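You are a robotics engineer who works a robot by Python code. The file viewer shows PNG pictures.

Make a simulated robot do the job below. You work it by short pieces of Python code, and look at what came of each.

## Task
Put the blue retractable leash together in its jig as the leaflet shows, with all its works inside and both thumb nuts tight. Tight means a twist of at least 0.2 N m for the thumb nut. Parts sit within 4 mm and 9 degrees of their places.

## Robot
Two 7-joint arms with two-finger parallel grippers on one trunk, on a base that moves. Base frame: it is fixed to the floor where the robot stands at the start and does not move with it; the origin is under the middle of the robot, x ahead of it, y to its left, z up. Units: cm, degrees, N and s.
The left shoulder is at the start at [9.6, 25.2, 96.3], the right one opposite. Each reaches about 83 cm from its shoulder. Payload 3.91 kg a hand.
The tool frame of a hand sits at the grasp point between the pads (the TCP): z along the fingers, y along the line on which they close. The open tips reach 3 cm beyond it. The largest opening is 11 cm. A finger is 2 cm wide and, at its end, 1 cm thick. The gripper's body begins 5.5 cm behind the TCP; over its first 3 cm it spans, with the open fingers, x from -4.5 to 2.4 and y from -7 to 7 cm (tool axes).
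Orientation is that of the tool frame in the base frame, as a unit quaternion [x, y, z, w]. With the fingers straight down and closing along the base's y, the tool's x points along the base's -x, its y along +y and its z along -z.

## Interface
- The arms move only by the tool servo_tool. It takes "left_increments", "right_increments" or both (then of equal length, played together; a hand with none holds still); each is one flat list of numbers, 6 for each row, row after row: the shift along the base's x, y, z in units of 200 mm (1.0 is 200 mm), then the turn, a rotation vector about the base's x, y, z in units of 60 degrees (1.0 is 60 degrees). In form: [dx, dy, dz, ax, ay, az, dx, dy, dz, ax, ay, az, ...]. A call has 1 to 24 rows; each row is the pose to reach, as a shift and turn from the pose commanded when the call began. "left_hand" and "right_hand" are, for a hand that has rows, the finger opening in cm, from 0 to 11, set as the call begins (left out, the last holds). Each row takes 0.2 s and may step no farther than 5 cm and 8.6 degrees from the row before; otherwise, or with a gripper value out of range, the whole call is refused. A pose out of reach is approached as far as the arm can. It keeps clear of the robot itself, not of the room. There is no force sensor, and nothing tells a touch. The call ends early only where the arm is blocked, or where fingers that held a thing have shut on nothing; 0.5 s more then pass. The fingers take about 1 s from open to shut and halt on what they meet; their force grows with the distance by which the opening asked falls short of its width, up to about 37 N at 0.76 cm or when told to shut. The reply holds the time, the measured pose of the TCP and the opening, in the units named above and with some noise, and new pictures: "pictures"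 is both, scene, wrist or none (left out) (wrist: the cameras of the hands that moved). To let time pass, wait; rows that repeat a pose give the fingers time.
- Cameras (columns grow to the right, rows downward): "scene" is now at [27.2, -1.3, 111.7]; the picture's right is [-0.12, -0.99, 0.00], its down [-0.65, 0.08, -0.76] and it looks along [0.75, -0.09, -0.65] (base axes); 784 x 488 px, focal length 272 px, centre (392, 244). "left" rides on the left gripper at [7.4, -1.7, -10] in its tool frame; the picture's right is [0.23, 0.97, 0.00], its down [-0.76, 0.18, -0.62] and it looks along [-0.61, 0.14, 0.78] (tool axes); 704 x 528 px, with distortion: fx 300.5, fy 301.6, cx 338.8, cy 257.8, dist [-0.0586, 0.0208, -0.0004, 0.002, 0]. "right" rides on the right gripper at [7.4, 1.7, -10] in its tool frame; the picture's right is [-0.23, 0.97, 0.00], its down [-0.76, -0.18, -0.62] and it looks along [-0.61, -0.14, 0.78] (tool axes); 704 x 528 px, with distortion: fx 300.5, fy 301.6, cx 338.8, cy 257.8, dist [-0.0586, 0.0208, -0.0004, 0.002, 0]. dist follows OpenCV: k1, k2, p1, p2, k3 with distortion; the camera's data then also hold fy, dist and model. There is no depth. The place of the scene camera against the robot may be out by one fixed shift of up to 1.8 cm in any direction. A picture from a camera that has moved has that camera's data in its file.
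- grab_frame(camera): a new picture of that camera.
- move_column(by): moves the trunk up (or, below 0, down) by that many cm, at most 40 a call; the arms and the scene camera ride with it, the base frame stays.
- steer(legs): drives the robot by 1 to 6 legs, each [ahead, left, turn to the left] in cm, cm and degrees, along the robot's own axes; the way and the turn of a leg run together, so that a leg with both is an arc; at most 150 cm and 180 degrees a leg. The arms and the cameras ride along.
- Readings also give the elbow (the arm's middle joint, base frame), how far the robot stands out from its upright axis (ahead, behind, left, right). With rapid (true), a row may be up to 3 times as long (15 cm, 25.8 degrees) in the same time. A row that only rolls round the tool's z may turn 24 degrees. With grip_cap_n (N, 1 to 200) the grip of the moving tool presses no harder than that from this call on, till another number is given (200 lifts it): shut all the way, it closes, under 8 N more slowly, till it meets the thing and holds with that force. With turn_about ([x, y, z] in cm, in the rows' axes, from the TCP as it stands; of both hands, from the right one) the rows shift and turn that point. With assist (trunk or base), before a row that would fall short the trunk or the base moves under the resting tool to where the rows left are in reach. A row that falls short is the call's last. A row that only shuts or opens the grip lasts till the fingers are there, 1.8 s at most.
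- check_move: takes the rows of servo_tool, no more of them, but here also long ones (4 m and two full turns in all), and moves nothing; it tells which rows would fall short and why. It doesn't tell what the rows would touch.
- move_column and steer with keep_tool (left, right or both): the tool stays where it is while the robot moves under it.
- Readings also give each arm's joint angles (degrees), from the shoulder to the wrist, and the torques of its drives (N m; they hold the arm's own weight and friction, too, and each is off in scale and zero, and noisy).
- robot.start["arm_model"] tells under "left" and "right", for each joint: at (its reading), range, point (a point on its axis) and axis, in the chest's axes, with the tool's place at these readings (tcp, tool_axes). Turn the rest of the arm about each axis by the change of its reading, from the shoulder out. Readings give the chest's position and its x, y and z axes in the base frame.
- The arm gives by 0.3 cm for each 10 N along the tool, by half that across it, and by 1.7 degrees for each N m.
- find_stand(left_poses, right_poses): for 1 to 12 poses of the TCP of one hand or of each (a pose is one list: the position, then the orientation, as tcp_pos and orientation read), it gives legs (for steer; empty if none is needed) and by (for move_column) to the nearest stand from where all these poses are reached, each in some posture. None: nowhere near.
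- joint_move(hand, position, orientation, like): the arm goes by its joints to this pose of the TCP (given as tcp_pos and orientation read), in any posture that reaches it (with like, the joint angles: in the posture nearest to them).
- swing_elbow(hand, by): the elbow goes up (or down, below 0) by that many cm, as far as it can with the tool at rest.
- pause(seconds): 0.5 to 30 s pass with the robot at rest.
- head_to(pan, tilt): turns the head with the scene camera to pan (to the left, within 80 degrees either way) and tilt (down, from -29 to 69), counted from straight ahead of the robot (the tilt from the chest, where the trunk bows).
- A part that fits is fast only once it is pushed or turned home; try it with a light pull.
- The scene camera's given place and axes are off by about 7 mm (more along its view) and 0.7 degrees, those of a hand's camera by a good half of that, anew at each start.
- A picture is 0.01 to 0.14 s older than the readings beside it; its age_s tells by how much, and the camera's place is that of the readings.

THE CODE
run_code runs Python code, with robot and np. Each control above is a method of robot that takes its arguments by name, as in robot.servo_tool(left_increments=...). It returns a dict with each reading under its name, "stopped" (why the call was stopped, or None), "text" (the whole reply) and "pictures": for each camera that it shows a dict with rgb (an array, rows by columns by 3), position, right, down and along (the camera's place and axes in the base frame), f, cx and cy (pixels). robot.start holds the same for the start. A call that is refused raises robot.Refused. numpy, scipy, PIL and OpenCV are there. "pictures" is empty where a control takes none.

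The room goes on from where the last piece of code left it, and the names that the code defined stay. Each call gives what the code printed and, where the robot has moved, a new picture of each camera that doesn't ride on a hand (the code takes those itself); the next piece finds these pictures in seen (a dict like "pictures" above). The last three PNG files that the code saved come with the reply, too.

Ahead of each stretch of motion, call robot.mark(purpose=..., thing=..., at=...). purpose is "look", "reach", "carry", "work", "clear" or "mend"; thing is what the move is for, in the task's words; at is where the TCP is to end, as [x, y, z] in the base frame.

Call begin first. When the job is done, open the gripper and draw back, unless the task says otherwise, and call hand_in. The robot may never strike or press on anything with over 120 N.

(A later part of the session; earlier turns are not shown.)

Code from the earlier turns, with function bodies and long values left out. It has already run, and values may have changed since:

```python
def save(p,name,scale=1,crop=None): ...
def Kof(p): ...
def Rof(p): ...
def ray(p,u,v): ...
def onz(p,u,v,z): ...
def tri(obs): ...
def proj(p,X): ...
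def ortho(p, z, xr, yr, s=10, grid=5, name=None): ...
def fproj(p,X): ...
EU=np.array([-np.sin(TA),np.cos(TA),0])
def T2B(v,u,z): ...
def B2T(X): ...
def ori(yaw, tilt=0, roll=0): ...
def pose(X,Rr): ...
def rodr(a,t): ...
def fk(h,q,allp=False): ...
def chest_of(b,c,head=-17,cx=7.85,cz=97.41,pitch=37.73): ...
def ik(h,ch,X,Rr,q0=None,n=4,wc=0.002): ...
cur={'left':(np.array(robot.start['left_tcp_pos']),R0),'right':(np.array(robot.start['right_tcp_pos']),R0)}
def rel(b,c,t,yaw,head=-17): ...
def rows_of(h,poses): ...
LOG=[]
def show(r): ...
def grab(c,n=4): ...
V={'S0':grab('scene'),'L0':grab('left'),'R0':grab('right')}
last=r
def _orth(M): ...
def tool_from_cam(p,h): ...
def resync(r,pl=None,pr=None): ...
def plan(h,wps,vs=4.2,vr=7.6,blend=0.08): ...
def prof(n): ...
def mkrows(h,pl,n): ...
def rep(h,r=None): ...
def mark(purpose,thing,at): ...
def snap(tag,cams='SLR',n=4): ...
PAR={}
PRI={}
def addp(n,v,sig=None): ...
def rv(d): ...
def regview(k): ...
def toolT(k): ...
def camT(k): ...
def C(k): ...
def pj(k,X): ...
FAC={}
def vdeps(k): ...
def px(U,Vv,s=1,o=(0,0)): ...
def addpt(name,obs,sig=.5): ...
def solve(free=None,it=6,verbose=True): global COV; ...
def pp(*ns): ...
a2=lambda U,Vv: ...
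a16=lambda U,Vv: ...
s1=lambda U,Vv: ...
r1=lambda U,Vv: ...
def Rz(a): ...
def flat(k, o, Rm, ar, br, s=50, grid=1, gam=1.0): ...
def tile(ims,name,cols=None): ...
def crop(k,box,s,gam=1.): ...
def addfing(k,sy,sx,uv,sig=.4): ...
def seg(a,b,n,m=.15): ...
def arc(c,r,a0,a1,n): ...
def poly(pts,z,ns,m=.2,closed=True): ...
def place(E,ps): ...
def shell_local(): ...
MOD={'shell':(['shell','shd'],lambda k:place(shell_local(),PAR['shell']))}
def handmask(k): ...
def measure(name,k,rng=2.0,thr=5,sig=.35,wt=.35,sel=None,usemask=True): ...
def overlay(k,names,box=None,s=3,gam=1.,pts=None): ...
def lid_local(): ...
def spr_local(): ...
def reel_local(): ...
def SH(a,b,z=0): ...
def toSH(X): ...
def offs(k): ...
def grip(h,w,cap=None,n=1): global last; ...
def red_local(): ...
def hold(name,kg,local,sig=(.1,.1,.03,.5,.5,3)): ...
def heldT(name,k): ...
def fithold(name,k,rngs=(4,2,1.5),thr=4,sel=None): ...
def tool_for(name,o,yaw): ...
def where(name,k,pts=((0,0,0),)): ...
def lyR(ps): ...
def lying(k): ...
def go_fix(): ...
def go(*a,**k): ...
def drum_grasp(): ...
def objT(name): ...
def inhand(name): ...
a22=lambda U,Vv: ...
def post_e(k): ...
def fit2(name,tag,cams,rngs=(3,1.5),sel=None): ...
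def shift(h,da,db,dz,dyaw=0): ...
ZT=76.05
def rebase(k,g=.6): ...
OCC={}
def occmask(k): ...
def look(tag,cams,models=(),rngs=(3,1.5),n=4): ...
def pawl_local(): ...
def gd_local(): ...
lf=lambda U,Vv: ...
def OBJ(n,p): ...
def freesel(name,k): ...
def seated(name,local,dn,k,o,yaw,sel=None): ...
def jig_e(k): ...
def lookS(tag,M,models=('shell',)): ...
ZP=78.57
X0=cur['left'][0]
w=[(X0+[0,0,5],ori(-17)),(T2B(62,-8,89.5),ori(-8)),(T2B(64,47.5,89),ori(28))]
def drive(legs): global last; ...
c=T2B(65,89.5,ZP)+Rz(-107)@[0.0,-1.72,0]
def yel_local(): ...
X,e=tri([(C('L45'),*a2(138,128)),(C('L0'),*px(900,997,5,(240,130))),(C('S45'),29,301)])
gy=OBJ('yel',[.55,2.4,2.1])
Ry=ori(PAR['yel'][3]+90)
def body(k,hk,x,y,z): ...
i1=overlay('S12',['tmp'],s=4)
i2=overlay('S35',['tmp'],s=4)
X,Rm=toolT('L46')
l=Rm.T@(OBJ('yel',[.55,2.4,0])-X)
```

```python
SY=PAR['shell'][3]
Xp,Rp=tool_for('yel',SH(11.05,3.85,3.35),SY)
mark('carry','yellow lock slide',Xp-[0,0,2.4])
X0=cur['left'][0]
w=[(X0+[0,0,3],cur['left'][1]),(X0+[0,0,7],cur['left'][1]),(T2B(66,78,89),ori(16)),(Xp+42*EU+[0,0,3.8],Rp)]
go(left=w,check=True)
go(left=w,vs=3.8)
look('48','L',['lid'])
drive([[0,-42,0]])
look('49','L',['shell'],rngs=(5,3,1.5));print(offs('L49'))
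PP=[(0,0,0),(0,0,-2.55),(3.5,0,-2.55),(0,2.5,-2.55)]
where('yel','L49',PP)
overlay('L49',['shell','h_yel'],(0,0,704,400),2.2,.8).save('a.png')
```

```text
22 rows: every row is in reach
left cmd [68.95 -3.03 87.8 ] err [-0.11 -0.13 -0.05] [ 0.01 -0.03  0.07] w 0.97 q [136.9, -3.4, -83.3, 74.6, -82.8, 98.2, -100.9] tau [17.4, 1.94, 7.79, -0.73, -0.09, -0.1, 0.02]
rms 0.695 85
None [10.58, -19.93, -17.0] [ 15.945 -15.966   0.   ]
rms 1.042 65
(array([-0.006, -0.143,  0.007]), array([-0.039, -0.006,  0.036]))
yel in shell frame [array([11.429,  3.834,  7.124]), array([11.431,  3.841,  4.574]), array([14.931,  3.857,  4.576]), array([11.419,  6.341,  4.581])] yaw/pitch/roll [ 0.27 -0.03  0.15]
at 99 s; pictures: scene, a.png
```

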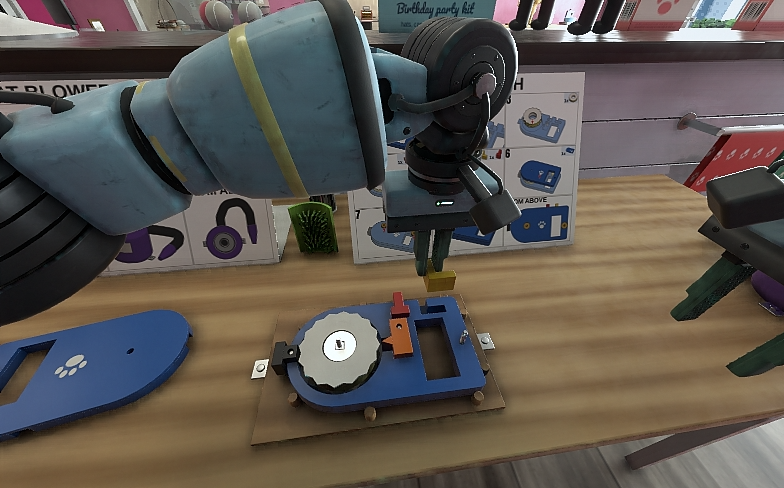

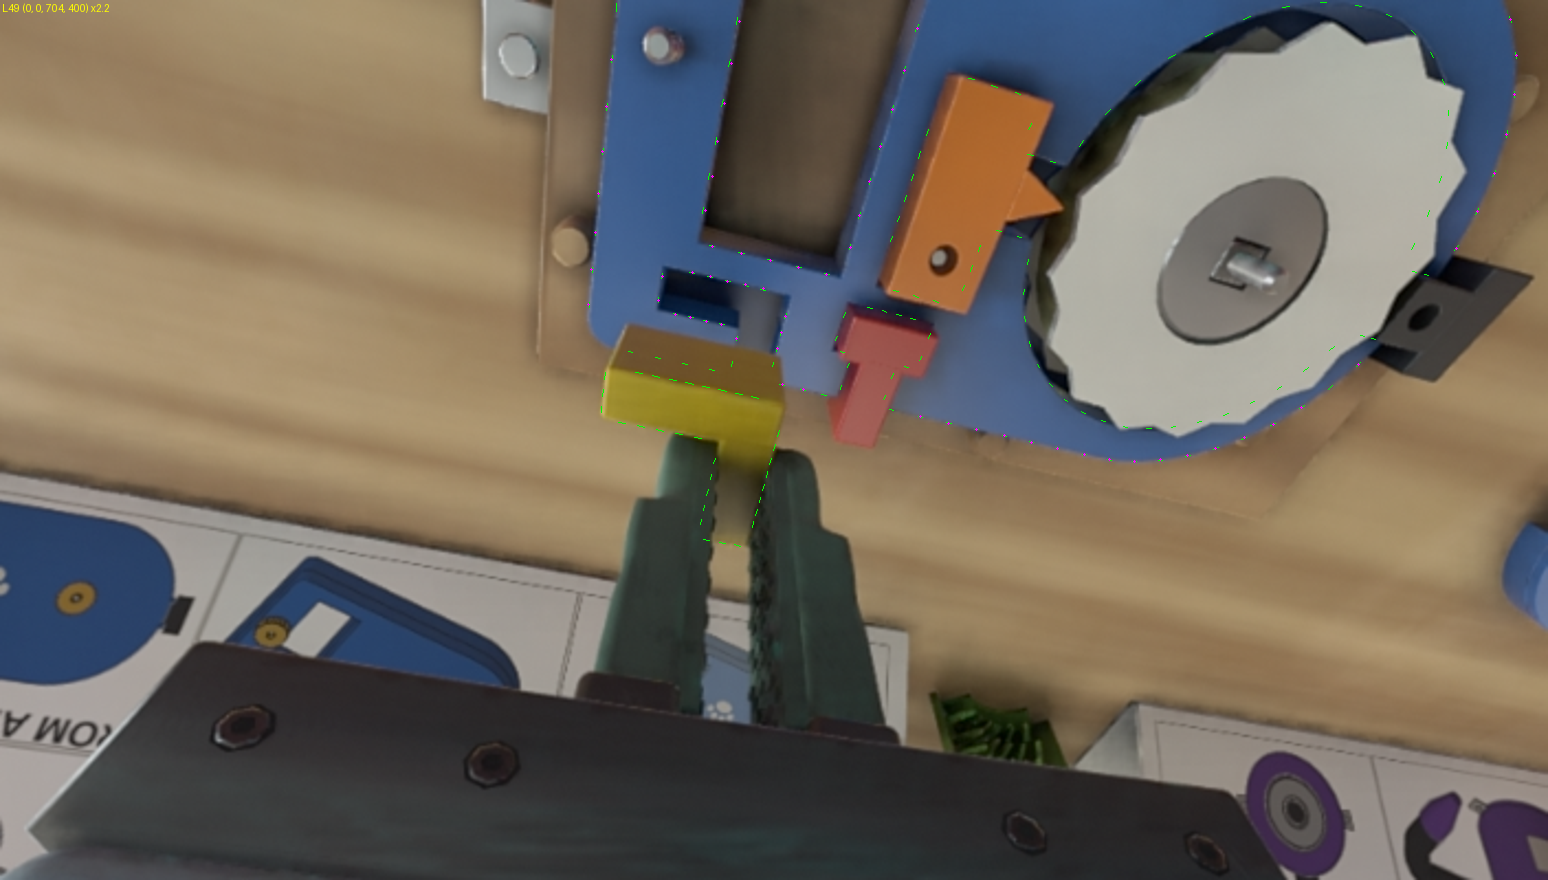

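```python
OCC['h_yel']=2.55
V['L49']['mask']=occmask('L49');measure('shell','L49',1.5);solve(free=['v_L49'])
addpt('tip2',{'L49':a22(657,46)})
rebase('L49',.9)
Xp,Rp=tool_for('yel',SH(11.055,3.85,3.15),SY)
go(left=[(Xp+[0,0,1.5],Rp),(Xp,Rp)],vs=1.5)
look('50','L',['shell']);where('yel','L50',PP);d0=PAR['d_yel'].copy()
fithold('yel','L50',sel=freesel('yel','L50'),thr=2.5,rngs=(1.5,1.5));where('yel','L50',PP);print(offs('L50'))
M=np.zeros((488,784),np.uint8);M[:300]=1
lookS('50',M)
tile([overlay('L50',['shell','h_yel'],(230,90,430,270),4,.7),overlay('S50',['shell','h_yel'],(400,270,465,330),12,.7)],'a.png')
```

```text
rms 1.043 62
left cmd [ 56.67 -43.2   83.8 ] err [-0.07  0.02 -0.01] [-0.11 -0.01  0.18] w 0.97 q [133.3, -2.1, -85.7, 77.4, -85.6, 95.0, -99.9] tau [17.26, 0.74, 8.13, -0.55, -0.06, -0.09, 0.01]
rms 0.826 33
yel in shell frame [array([11.081,  3.856,  3.106]), array([11.084,  3.861,  0.556]), array([14.584,  3.874,  0.561]), array([11.075,  6.361,  0.562])] yaw/pitch/roll [ 0.21 -0.07  0.12]
held yel 19 rms 0.9 [-0.012  0.086  0.001 -0.05   0.15  -0.131] +- [0.021 0.011 0.027 0.392 0.342 0.48 ]
yel in shell frame [array([11.074,  3.872,  3.106]), array([11.075,  3.878,  0.556]), array([14.575,  3.877,  0.558]), array([11.075,  6.378,  0.562])] yaw/pitch/roll [-0.01 -0.03  0.13]
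(array([-0.001, -0.016, -0.038]), array([-0.102, -0.094,  0.208]))
at 100 s; pictures: scene, a.png
```

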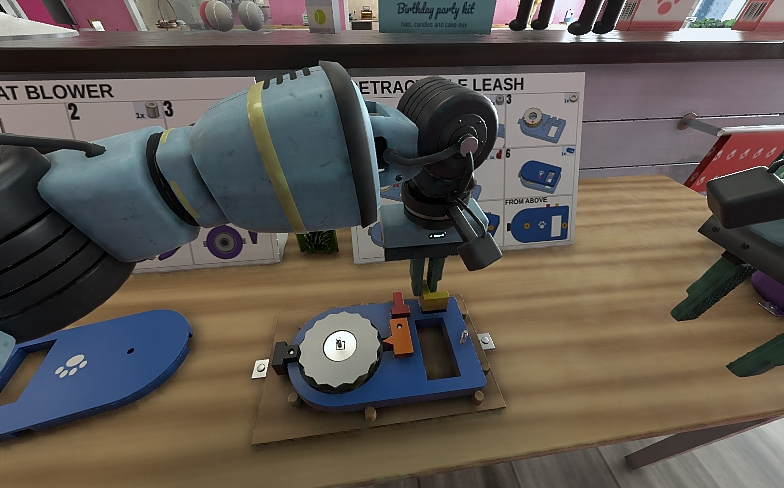

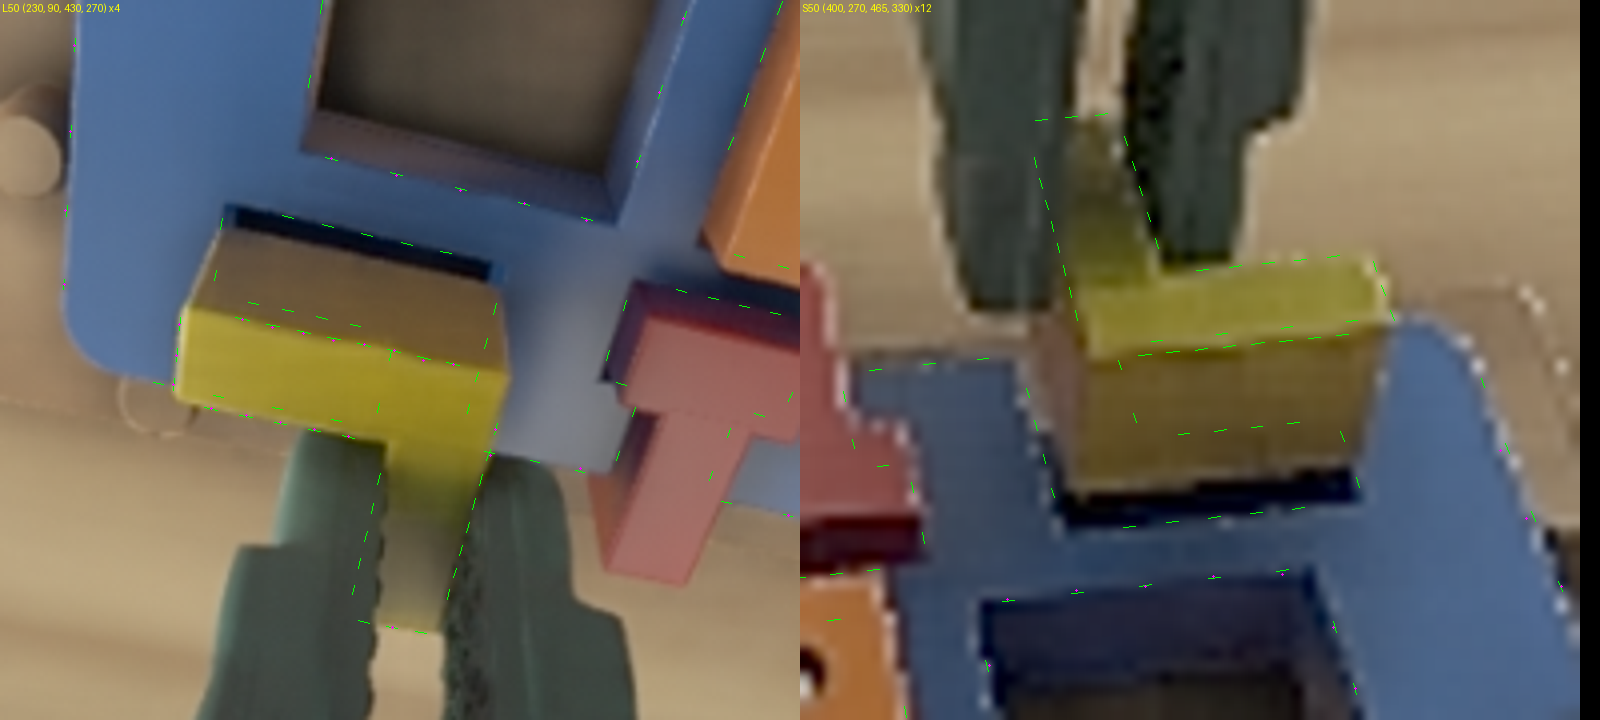

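```python
go(left=[shift('left',-.02,-.015,-.15),shift('left',-.02,-.015,-.85)],vs=.4)
look('51','L',['shell']);fithold('yel','L51',sel=freesel('yel','L51'),thr=2.5);where('yel','L51',PP);print(offs('L51'))
overlay('L51',['shell','h_yel'],(230,90,430,270),4,.7).save('a.png')
assert toSH(heldT('yel','L51')[0])[2]<2.38 and abs(PAR['d_yel'][0])<.06
go(left=[shift('left',0,0,-1.26)],vs=.7)
look('52','L',['shell']);fithold('yel','L52',sel=freesel('yel','L52'),thr=2.5);where('yel','L52',PP);print(offs('L52'))
assert toSH(heldT('yel','L52')[0])[2]<1.2
mark('clear','yellow lock slide',cur['left'][0]+[0,0,4])
grip('left',2.0)
look('53','L',['shell']);del OCC['h_yel']
seated('yel',yel_local,'yeld','L53',SH(11.05,3.85,.97),SY)
overlay('L53',['yel2','red2','pawl2','shell'],(130,20,600,300),3.3,.8).save('b.png')
```

```text
left cmd [ 56.66 -43.17  82.95] err [-0.14  0.12 -0.03] [-0.12 -0.13  0.18] w 0.97 q [132.6, -1.8, -86.2, 78.1, -86.2, 94.3, -99.7] tau [16.95, 0.98, 8.1, -0.41, 0.05, -0.02, 0.01]
rms 0.729 36
held yel 19 rms 0.74 [-0.011  0.089 -0.001 -0.037  0.152 -0.082] +- [0.02  0.011 0.027 0.392 0.342 0.474]
yel in shell frame [array([11.003,  3.818,  2.287]), array([11.005,  3.826, -0.263]), array([14.505,  3.824, -0.26 ]), array([11.007,  6.326, -0.254])] yaw/pitch/roll [-0.05 -0.05  0.19]
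(array([-0.026,  0.043, -0.007]), array([-0.128, -0.152,  0.216]))
left cmd [ 56.66 -43.17  81.69] err [-0.11  0.14 -0.  ] [-0.11 -0.01  0.18] w 0.97 q [131.4, -1.8, -87.0, 78.3, -87.1, 93.3, -99.6] tau [17.06, 0.94, 8.27, -0.31, 0.03, -0.05, -0.03]
rms 0.856 34
held yel 19 rms 0.58 [-0.005  0.091 -0.002 -0.032  0.177 -0.189] +- [0.02  0.011 0.027 0.392 0.341 0.464]
yel in shell frame [array([11.024,  3.819,  0.993]), array([11.025,  3.824, -1.557]), array([14.525,  3.831, -1.556]), array([11.02 ,  6.324, -1.553])] yaw/pitch/roll [ 0.12 -0.02  0.11]
(array([-0.023,  0.018, -0.045]), array([-0.08 , -0.108,  0.273]))
left cmd [ 56.66 -43.17  81.69] err [-0.11  0.14 -0.  ] [-0.11 -0.01  0.18] w 1.96 q [131.4, -1.8, -87.0, 78.3, -87.1, 93.3, -99.6] tau [17.18, 0.47, 8.13, -0.61, -0.03, 0.0, -0.03]
rms 0.838 34
yel seated at [11.015  3.844  0.962] -0.49
at 103 s; pictures: scene, a.png, b.png
```

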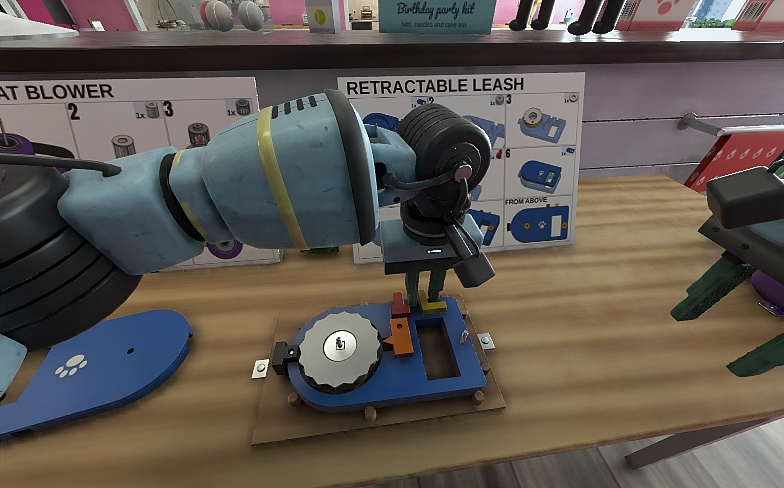

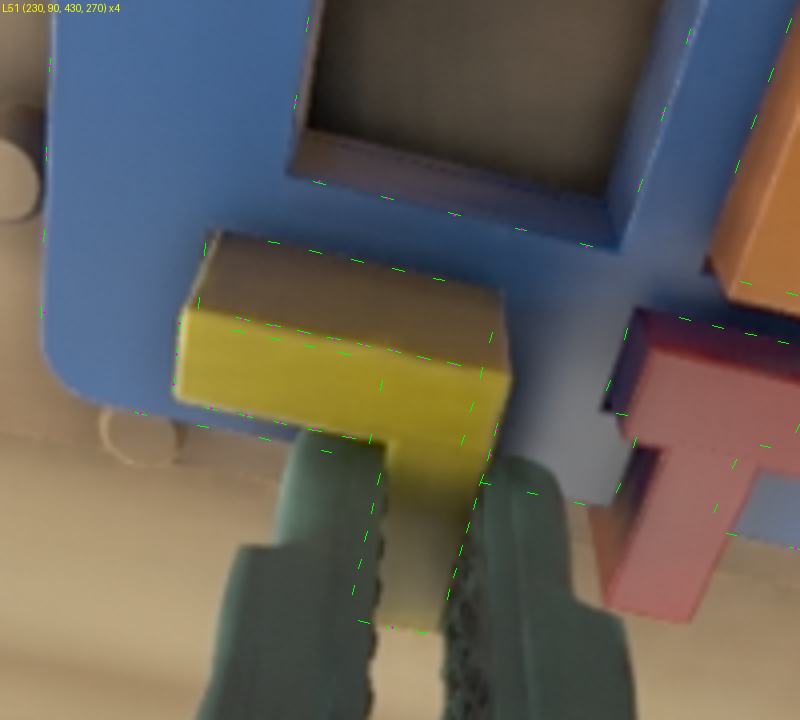

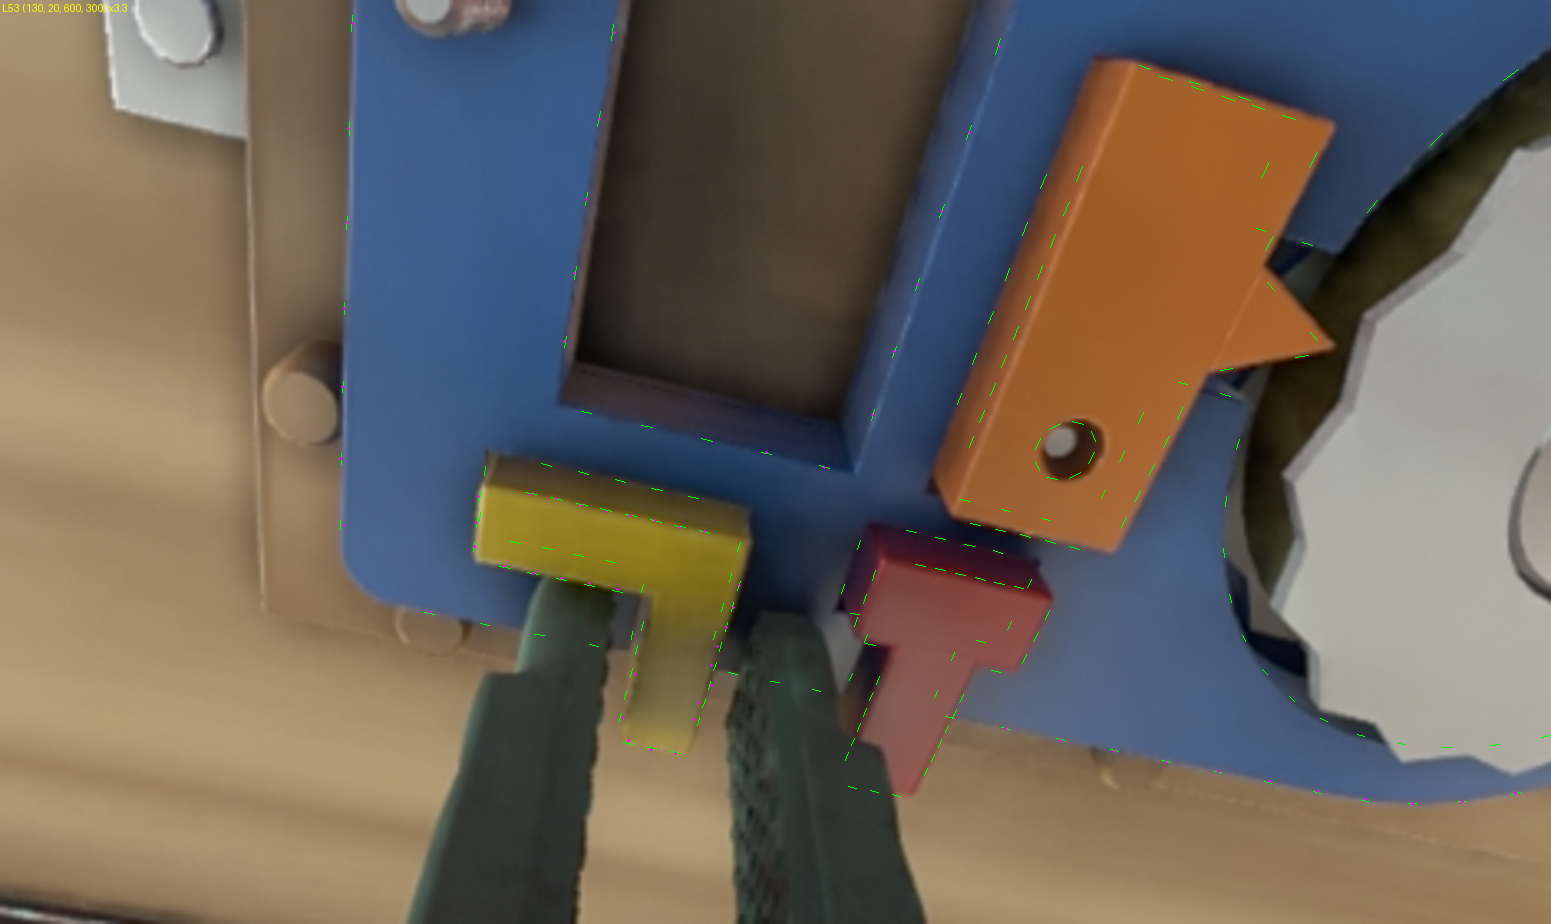

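```python
for k in ['S50','S35','S36','S38']: FAC.pop(('shell',k),None)
solve();pp('lid','lidd','shell','m_left');SY=PAR['shell'][3]
gl=OBJ('lid',[15.15,0,1.72]);yl=PAR['lid'][3]+90
X0=cur['left'][0]
w=[(X0+[0,0,4],ori(-17)),(X0+[1,5,6],ori(0)),((X0+gl)/2+[0,0,6],ori(80)),(gl+[-1,-4,5],ori(yl-12)),(gl+[0,0,3.3],ori(yl))]
go(left=w,check=True)
mark('reach','lid (upper shell)',gl)
go(left=w,vr=8.2)
look('54','L',['lid'],rngs=(4,2,1.5));print(offs('L54'))
overlay('L54',['lid'],(0,0,704,400),2.2,.8).save('a.png')
```

```text
rms 0.734 6160
lid [65.555 -5.735 77.54  83.963] +- [0.015 0.016 0.024 0.039]
lidd [ 6.379  5.2   16.469  9.793 13.78  -5.021  2.996 15.19  -1.001  0.378
  0.347] +- [0.005 0.08  0.013 0.012 0.013 0.006 0.006 0.015 0.008 0.005 0.009]
shell [  54.092  -30.272   78.624 -106.966] +- [0.012 0.011 0.023 0.027]
m_left [ 0.14   0.288  0.188  0.057 -0.21   0.355] +- [0.014 0.011 0.021 0.026 0.034 0.027]
29 rows: left hand would fall short: row 22, 23, 24 (row 22: joint 7 at its end (1 is at the shoulder); short by 1.9 cm and 145.0 degrees; another posture of the arm reaches the last pose; with assist the robot looks for a place from which the rows are in reach)
left cmd [67.15  9.33 82.56] err [0.03 0.16 0.04] [-0.11  0.01 -0.04] w 1.96 q [134.5, 80.9, -88.4, 110.9, -85.9, 97.2, 41.1] tau [9.54, -1.31, 8.23, -0.36, -0.12, -0.03, -0.05]
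rms 1.336 75
(array([-0.006,  0.189, -0.059]), array([-0.216,  0.014, -0.113]))
at 109 s; pictures: scene, a.png
```

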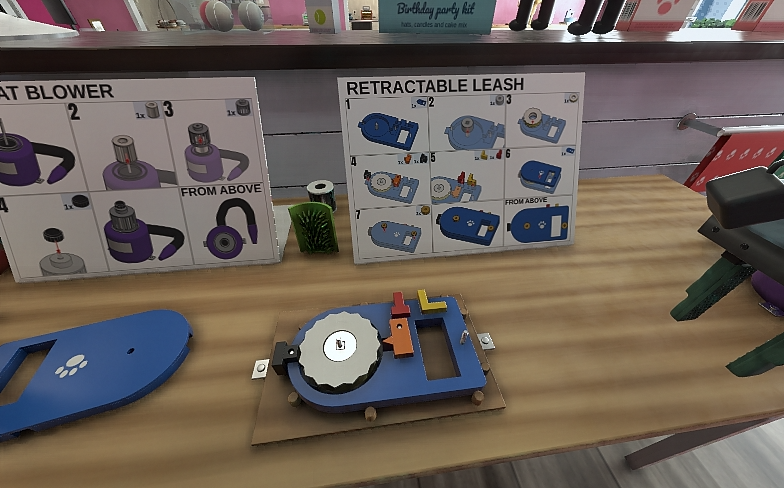

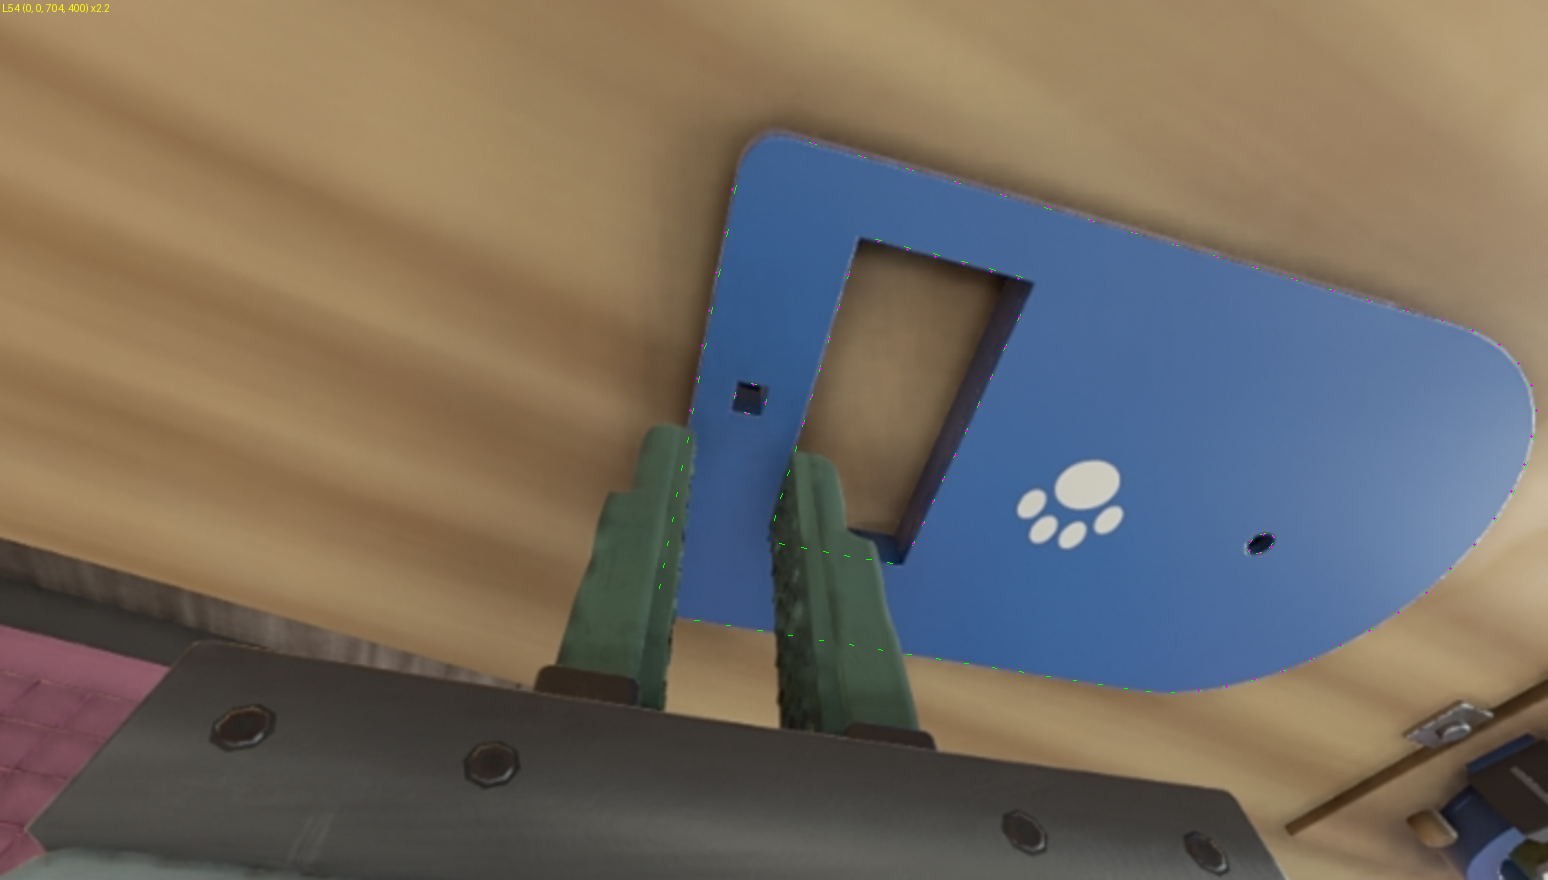

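```python
def rows_of(h,poses):
    X0,Ra=cur[h];out=[];prev=np.zeros(3)
    for X,Rr in poses:
        v=(Rr*Ra.inv()).as_rotvec(degrees=True);n=np.linalg.norm(v)
        if n>1e-6:
            v2=v-360*v/n
            if np.linalg.norm(v2-prev)<np.linalg.norm(v-prev): v=v2
        prev=v;out+=list((np.array(X)-X0)/20)+list(v/60)
    return [float(a) for a in out]
rebase('L54',.8)
go(left=[(gl,ori(yl))],lh=4.6,vs=1.1)
look('55','L',['lid'],rngs=(4,2,1.5));print(offs('L55'))
grip('left',0,n=2)
look('56','L')
hold('lid','L55',lid_local,(.3,.3,.5,2,1,2))
def lidsel(k):
    E=MOD['h_lid'][1](k);uv=pj(k,E[:,:3]);m=V[k].pop('mask',None);Mk=handmask(k)
    if m is not None: V[k]['mask']=m
    return Mk[np.clip(uv[:,1],0,Mk.shape[0]-1).astype(int),np.clip(uv[:,0],0,Mk.shape[1]-1).astype(int)]==0
fithold('lid','L56',sel=lidsel('L56'));print(inhand('lid')[0])
overlay('L56',['h_lid'],(0,0,704,400),2.2,.8).save('a.png')
```

```text
left cmd [67.15  9.33 79.26] err [-0.1  -0.    0.02] [-0.    0.   -0.04] w 4.55 q [130.7, 81.2, -89.8, 111.7, -88.3, 92.7, 41.4] tau [9.33, -0.36, 8.13, -0.37, -0.06, -0.11, -0.05]
rms 1.099 68
(array([-0.041, -0.049,  0.05 ]), array([-0.177,  0.094, -0.115]))
left cmd [67.15  9.33 79.26] err [-0.11 -0.01 -0.  ] [ 0.34 -0.13 -0.15] w 2.64 q [130.7, 81.1, -89.8, 111.9, -88.7, 92.9, 41.8] tau [9.42, -0.82, 8.45, -0.66, 0.07, -0.05, -0.1]
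held lid 55 rms 0.8 [ 0.005  0.048 -0.149 -0.415 -0.014  0.006] +- [0.008 0.007 0.01  0.083 0.221 0.045]
[ 0.073 15.139  1.669]
at 112 s; pictures: scene, a.png
```

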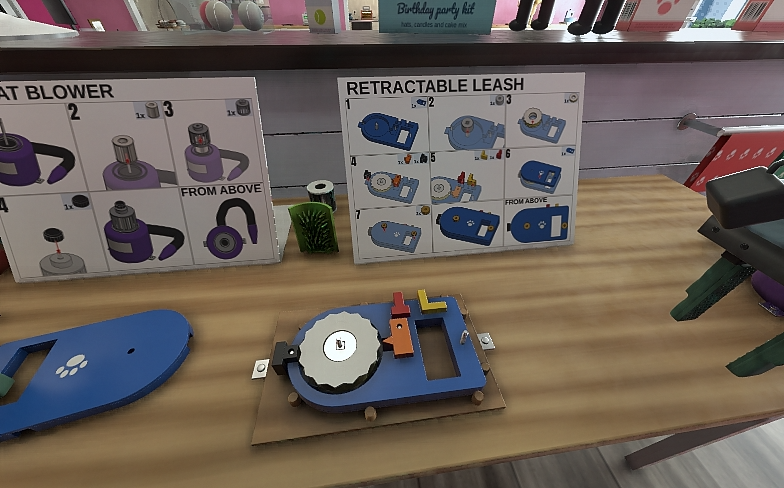

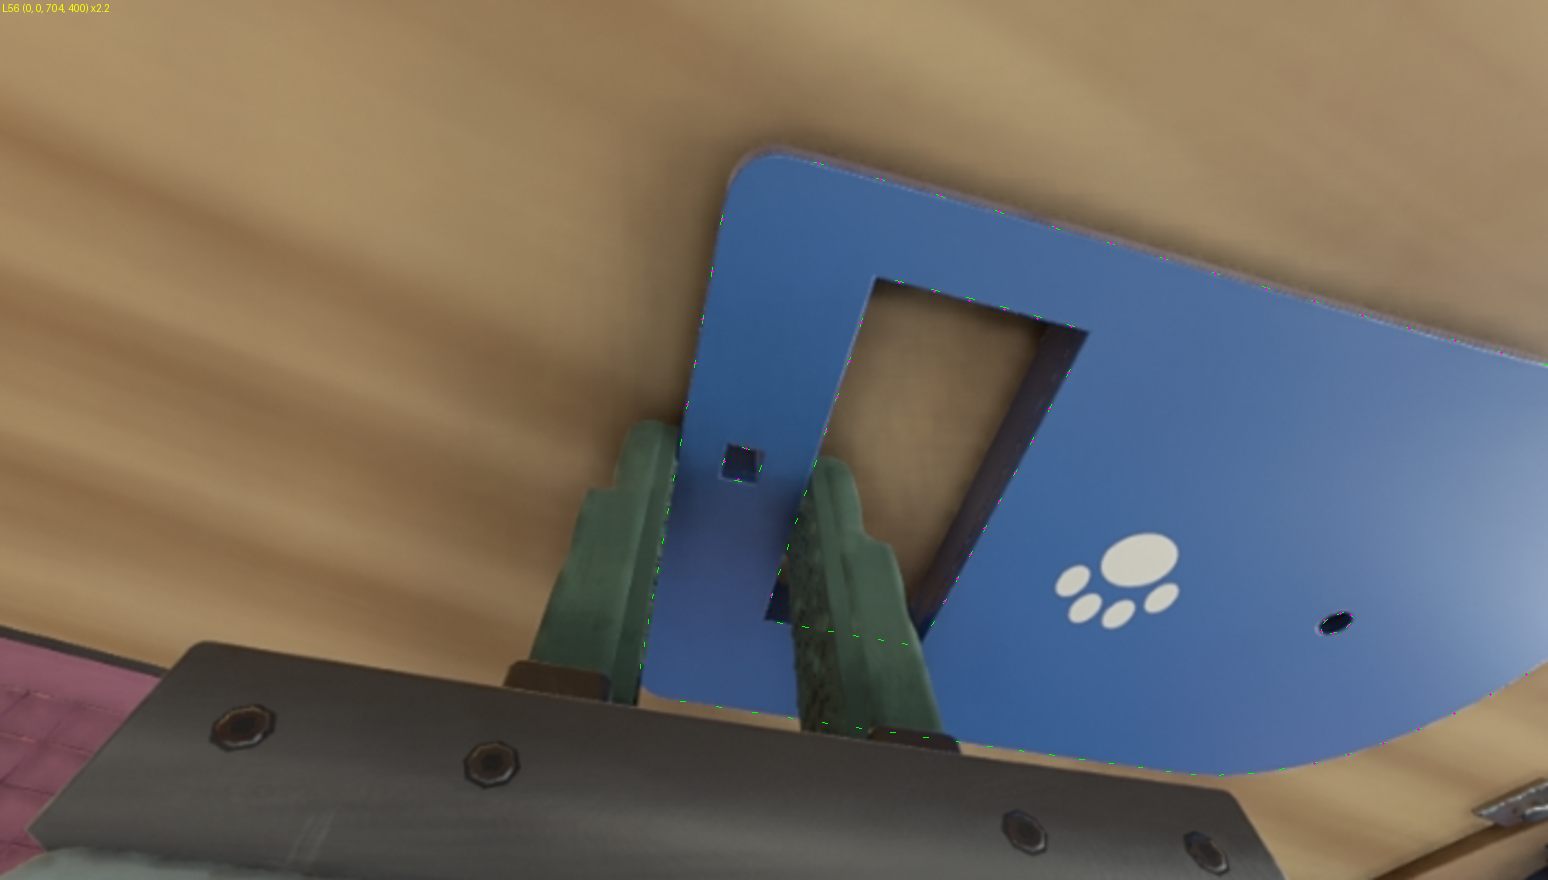

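```python
Xp,Rp=tool_for('lid',SH(0,0,1.5),SY)
mark('carry','lid (upper shell)',Xp)
go(left=[(cur['left'][0]+[0,0,3],cur['left'][1])],vs=1.1)
look('57','L');fithold('lid','L57',sel=lidsel('L57'),rngs=(8,4,2,1.5));print(inhand('lid')[0])
overlay('L57',['h_lid'],(0,0,704,400),2.2,.8).save('a.png')
```

```text
left cmd [67.15  9.33 82.26] err [ 0.09 -0.08  0.19] [ 0.23 -0.01 -0.15] w 2.64 q [132.9, 80.5, -86.9, 111.0, -86.4, 97.4, 41.7] tau [10.61, -1.72, 9.15, -0.16, 0.11, 0.0, 0.01]
held lid 56 rms 0.98 [ 0.005  0.046 -0.155 -0.41  -0.01   0.045] +- [0.008 0.007 0.01  0.082 0.221 0.047]
[ 0.073 15.137  1.664]
at 113 s; pictures: scene, a.png
```

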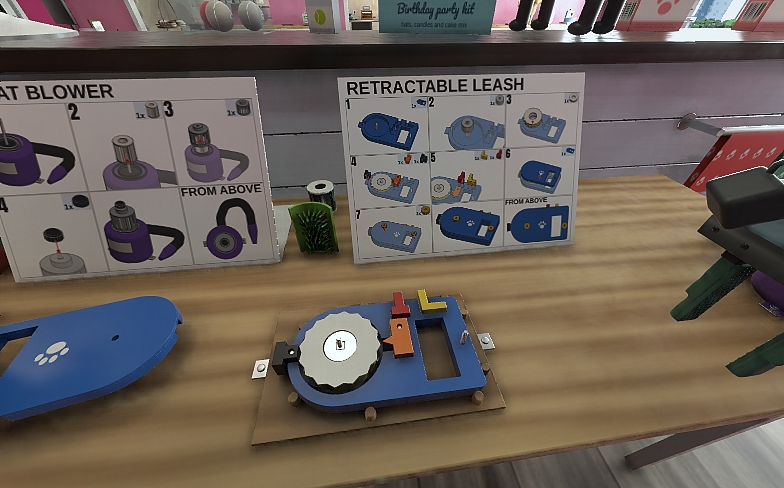

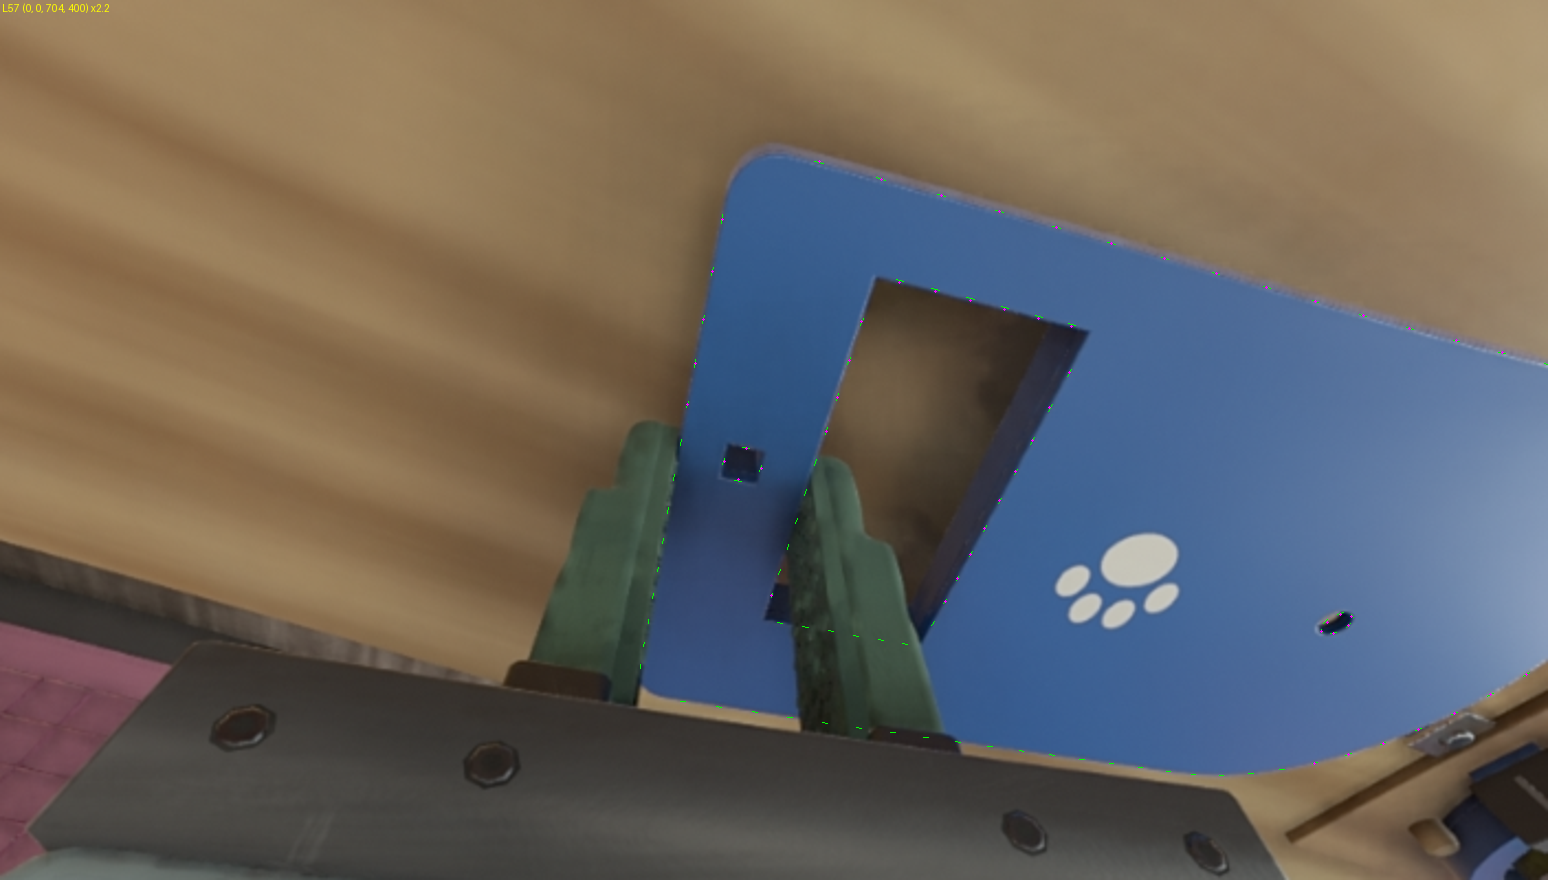

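```python
a_,A_=inhand('lid');X0,Rc=cur['left'];o0=X0+Rc.apply(a_);A0=Rc.as_matrix()@A_;y0=np.degrees(np.arctan2(A0[1,0],A0[0,0]))
c0=o0+A0@[5,0,0];c1=SH(5,0,5.6)
w=[]
for t in np.linspace(0,1,13)[1:]:
    c=c0+(c1-c0)*t;c[2]=c0[2]+(c1[2]-c0[2])*min(1,t*6);yw=y0+(SY-y0)*t
    w.append(tool_for('lid',c-Rz(yw)@[5,0,0],yw))
w.append(tool_for('lid',SH(0,0,4.65),SY))
print(y0,[B2T(x[0]).round(1) for x in w])
go(left=w,check=True,vs=3.2,vr=7)
```

```text
84.03327451011526 [array([64. , 25.7, 84.1]), array([66.5, 22. , 85.9]), array([68.8, 17.6, 85.9]), array([70.5, 12.6, 85.9]), array([71.7,  7.1, 85.9]), array([72.1,  1.3, 85.9]), array([71.8, -4.6, 85.9]), array([ 70.7, -10.3,  85.9]), array([ 68.8, -15.7,  85.9]), array([ 66.5, -20.6,  85.9]), array([ 63.7, -24.8,  85.9]), array([ 60.6, -28.3,  85.9]), array([ 60.6, -28.3,  85. ])]
30 rows: every row is in reach
at 113 s; pictures: scene
```

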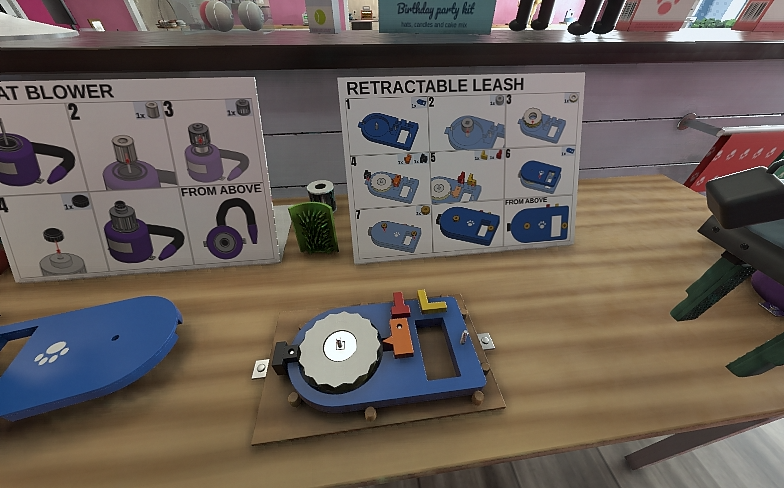

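```python
go(left=w[:9],vs=3.2,vr=7.2)
go(left=w[9:],vs=3.0,vr=7)
OCC['h_lid']=1.5
look('58','L');fithold('lid','L58',sel=lidsel('L58'),rngs=(4,2,1.5))
PP=[(0,0,-1.5),(15.2,-1,-1.5)]
where('lid','L58',PP);print(offs('L58'))
snap('58','S',8);regview('S58')
overlay('L58',['h_lid','shell'],(0,0,704,400),2.2,.8).save('a.png')
overlay('S58',['h_lid','shell','jig'],(230,240,530,450),5,.8).save('b.png')
```

```text
left cmd [ 61.24 -35.16  85.95] err [ 0.13 -0.01  0.07] [-0.31  0.16 -0.22] w 2.64 q [135.5, 11.8, -85.3, 86.5, -82.8, 96.3, -57.0] tau [17.54, 0.04, 8.88, -1.13, 0.12, 0.12, -0.06]
left cmd [ 49.73 -44.76  85.  ] err [0.04 0.09 0.06] [-0.22  0.06  0.13] w 2.64 q [134.3, -6.6, -83.7, 83.2, -84.2, 95.9, -89.5] tau [16.21, 0.98, 8.64, -0.75, -0.01, -0.01, -0.01]
held lid 56 rms 1.34 [ 0.006  0.024 -0.153 -0.38  -0.145 -0.002] +- [0.008 0.008 0.011 0.081 0.234 0.049]
lid in shell frame [array([0.021, 0.042, 3.179]), array([15.224, -0.914,  3.22 ])] yaw/pitch/roll [ 0.17 -0.17  0.17]
(array([ 0.069, -0.01 ,  0.067]), array([-0.142,  0.007,  0.12 ]))
at 120 s; pictures: scene, a.png, b.png
```

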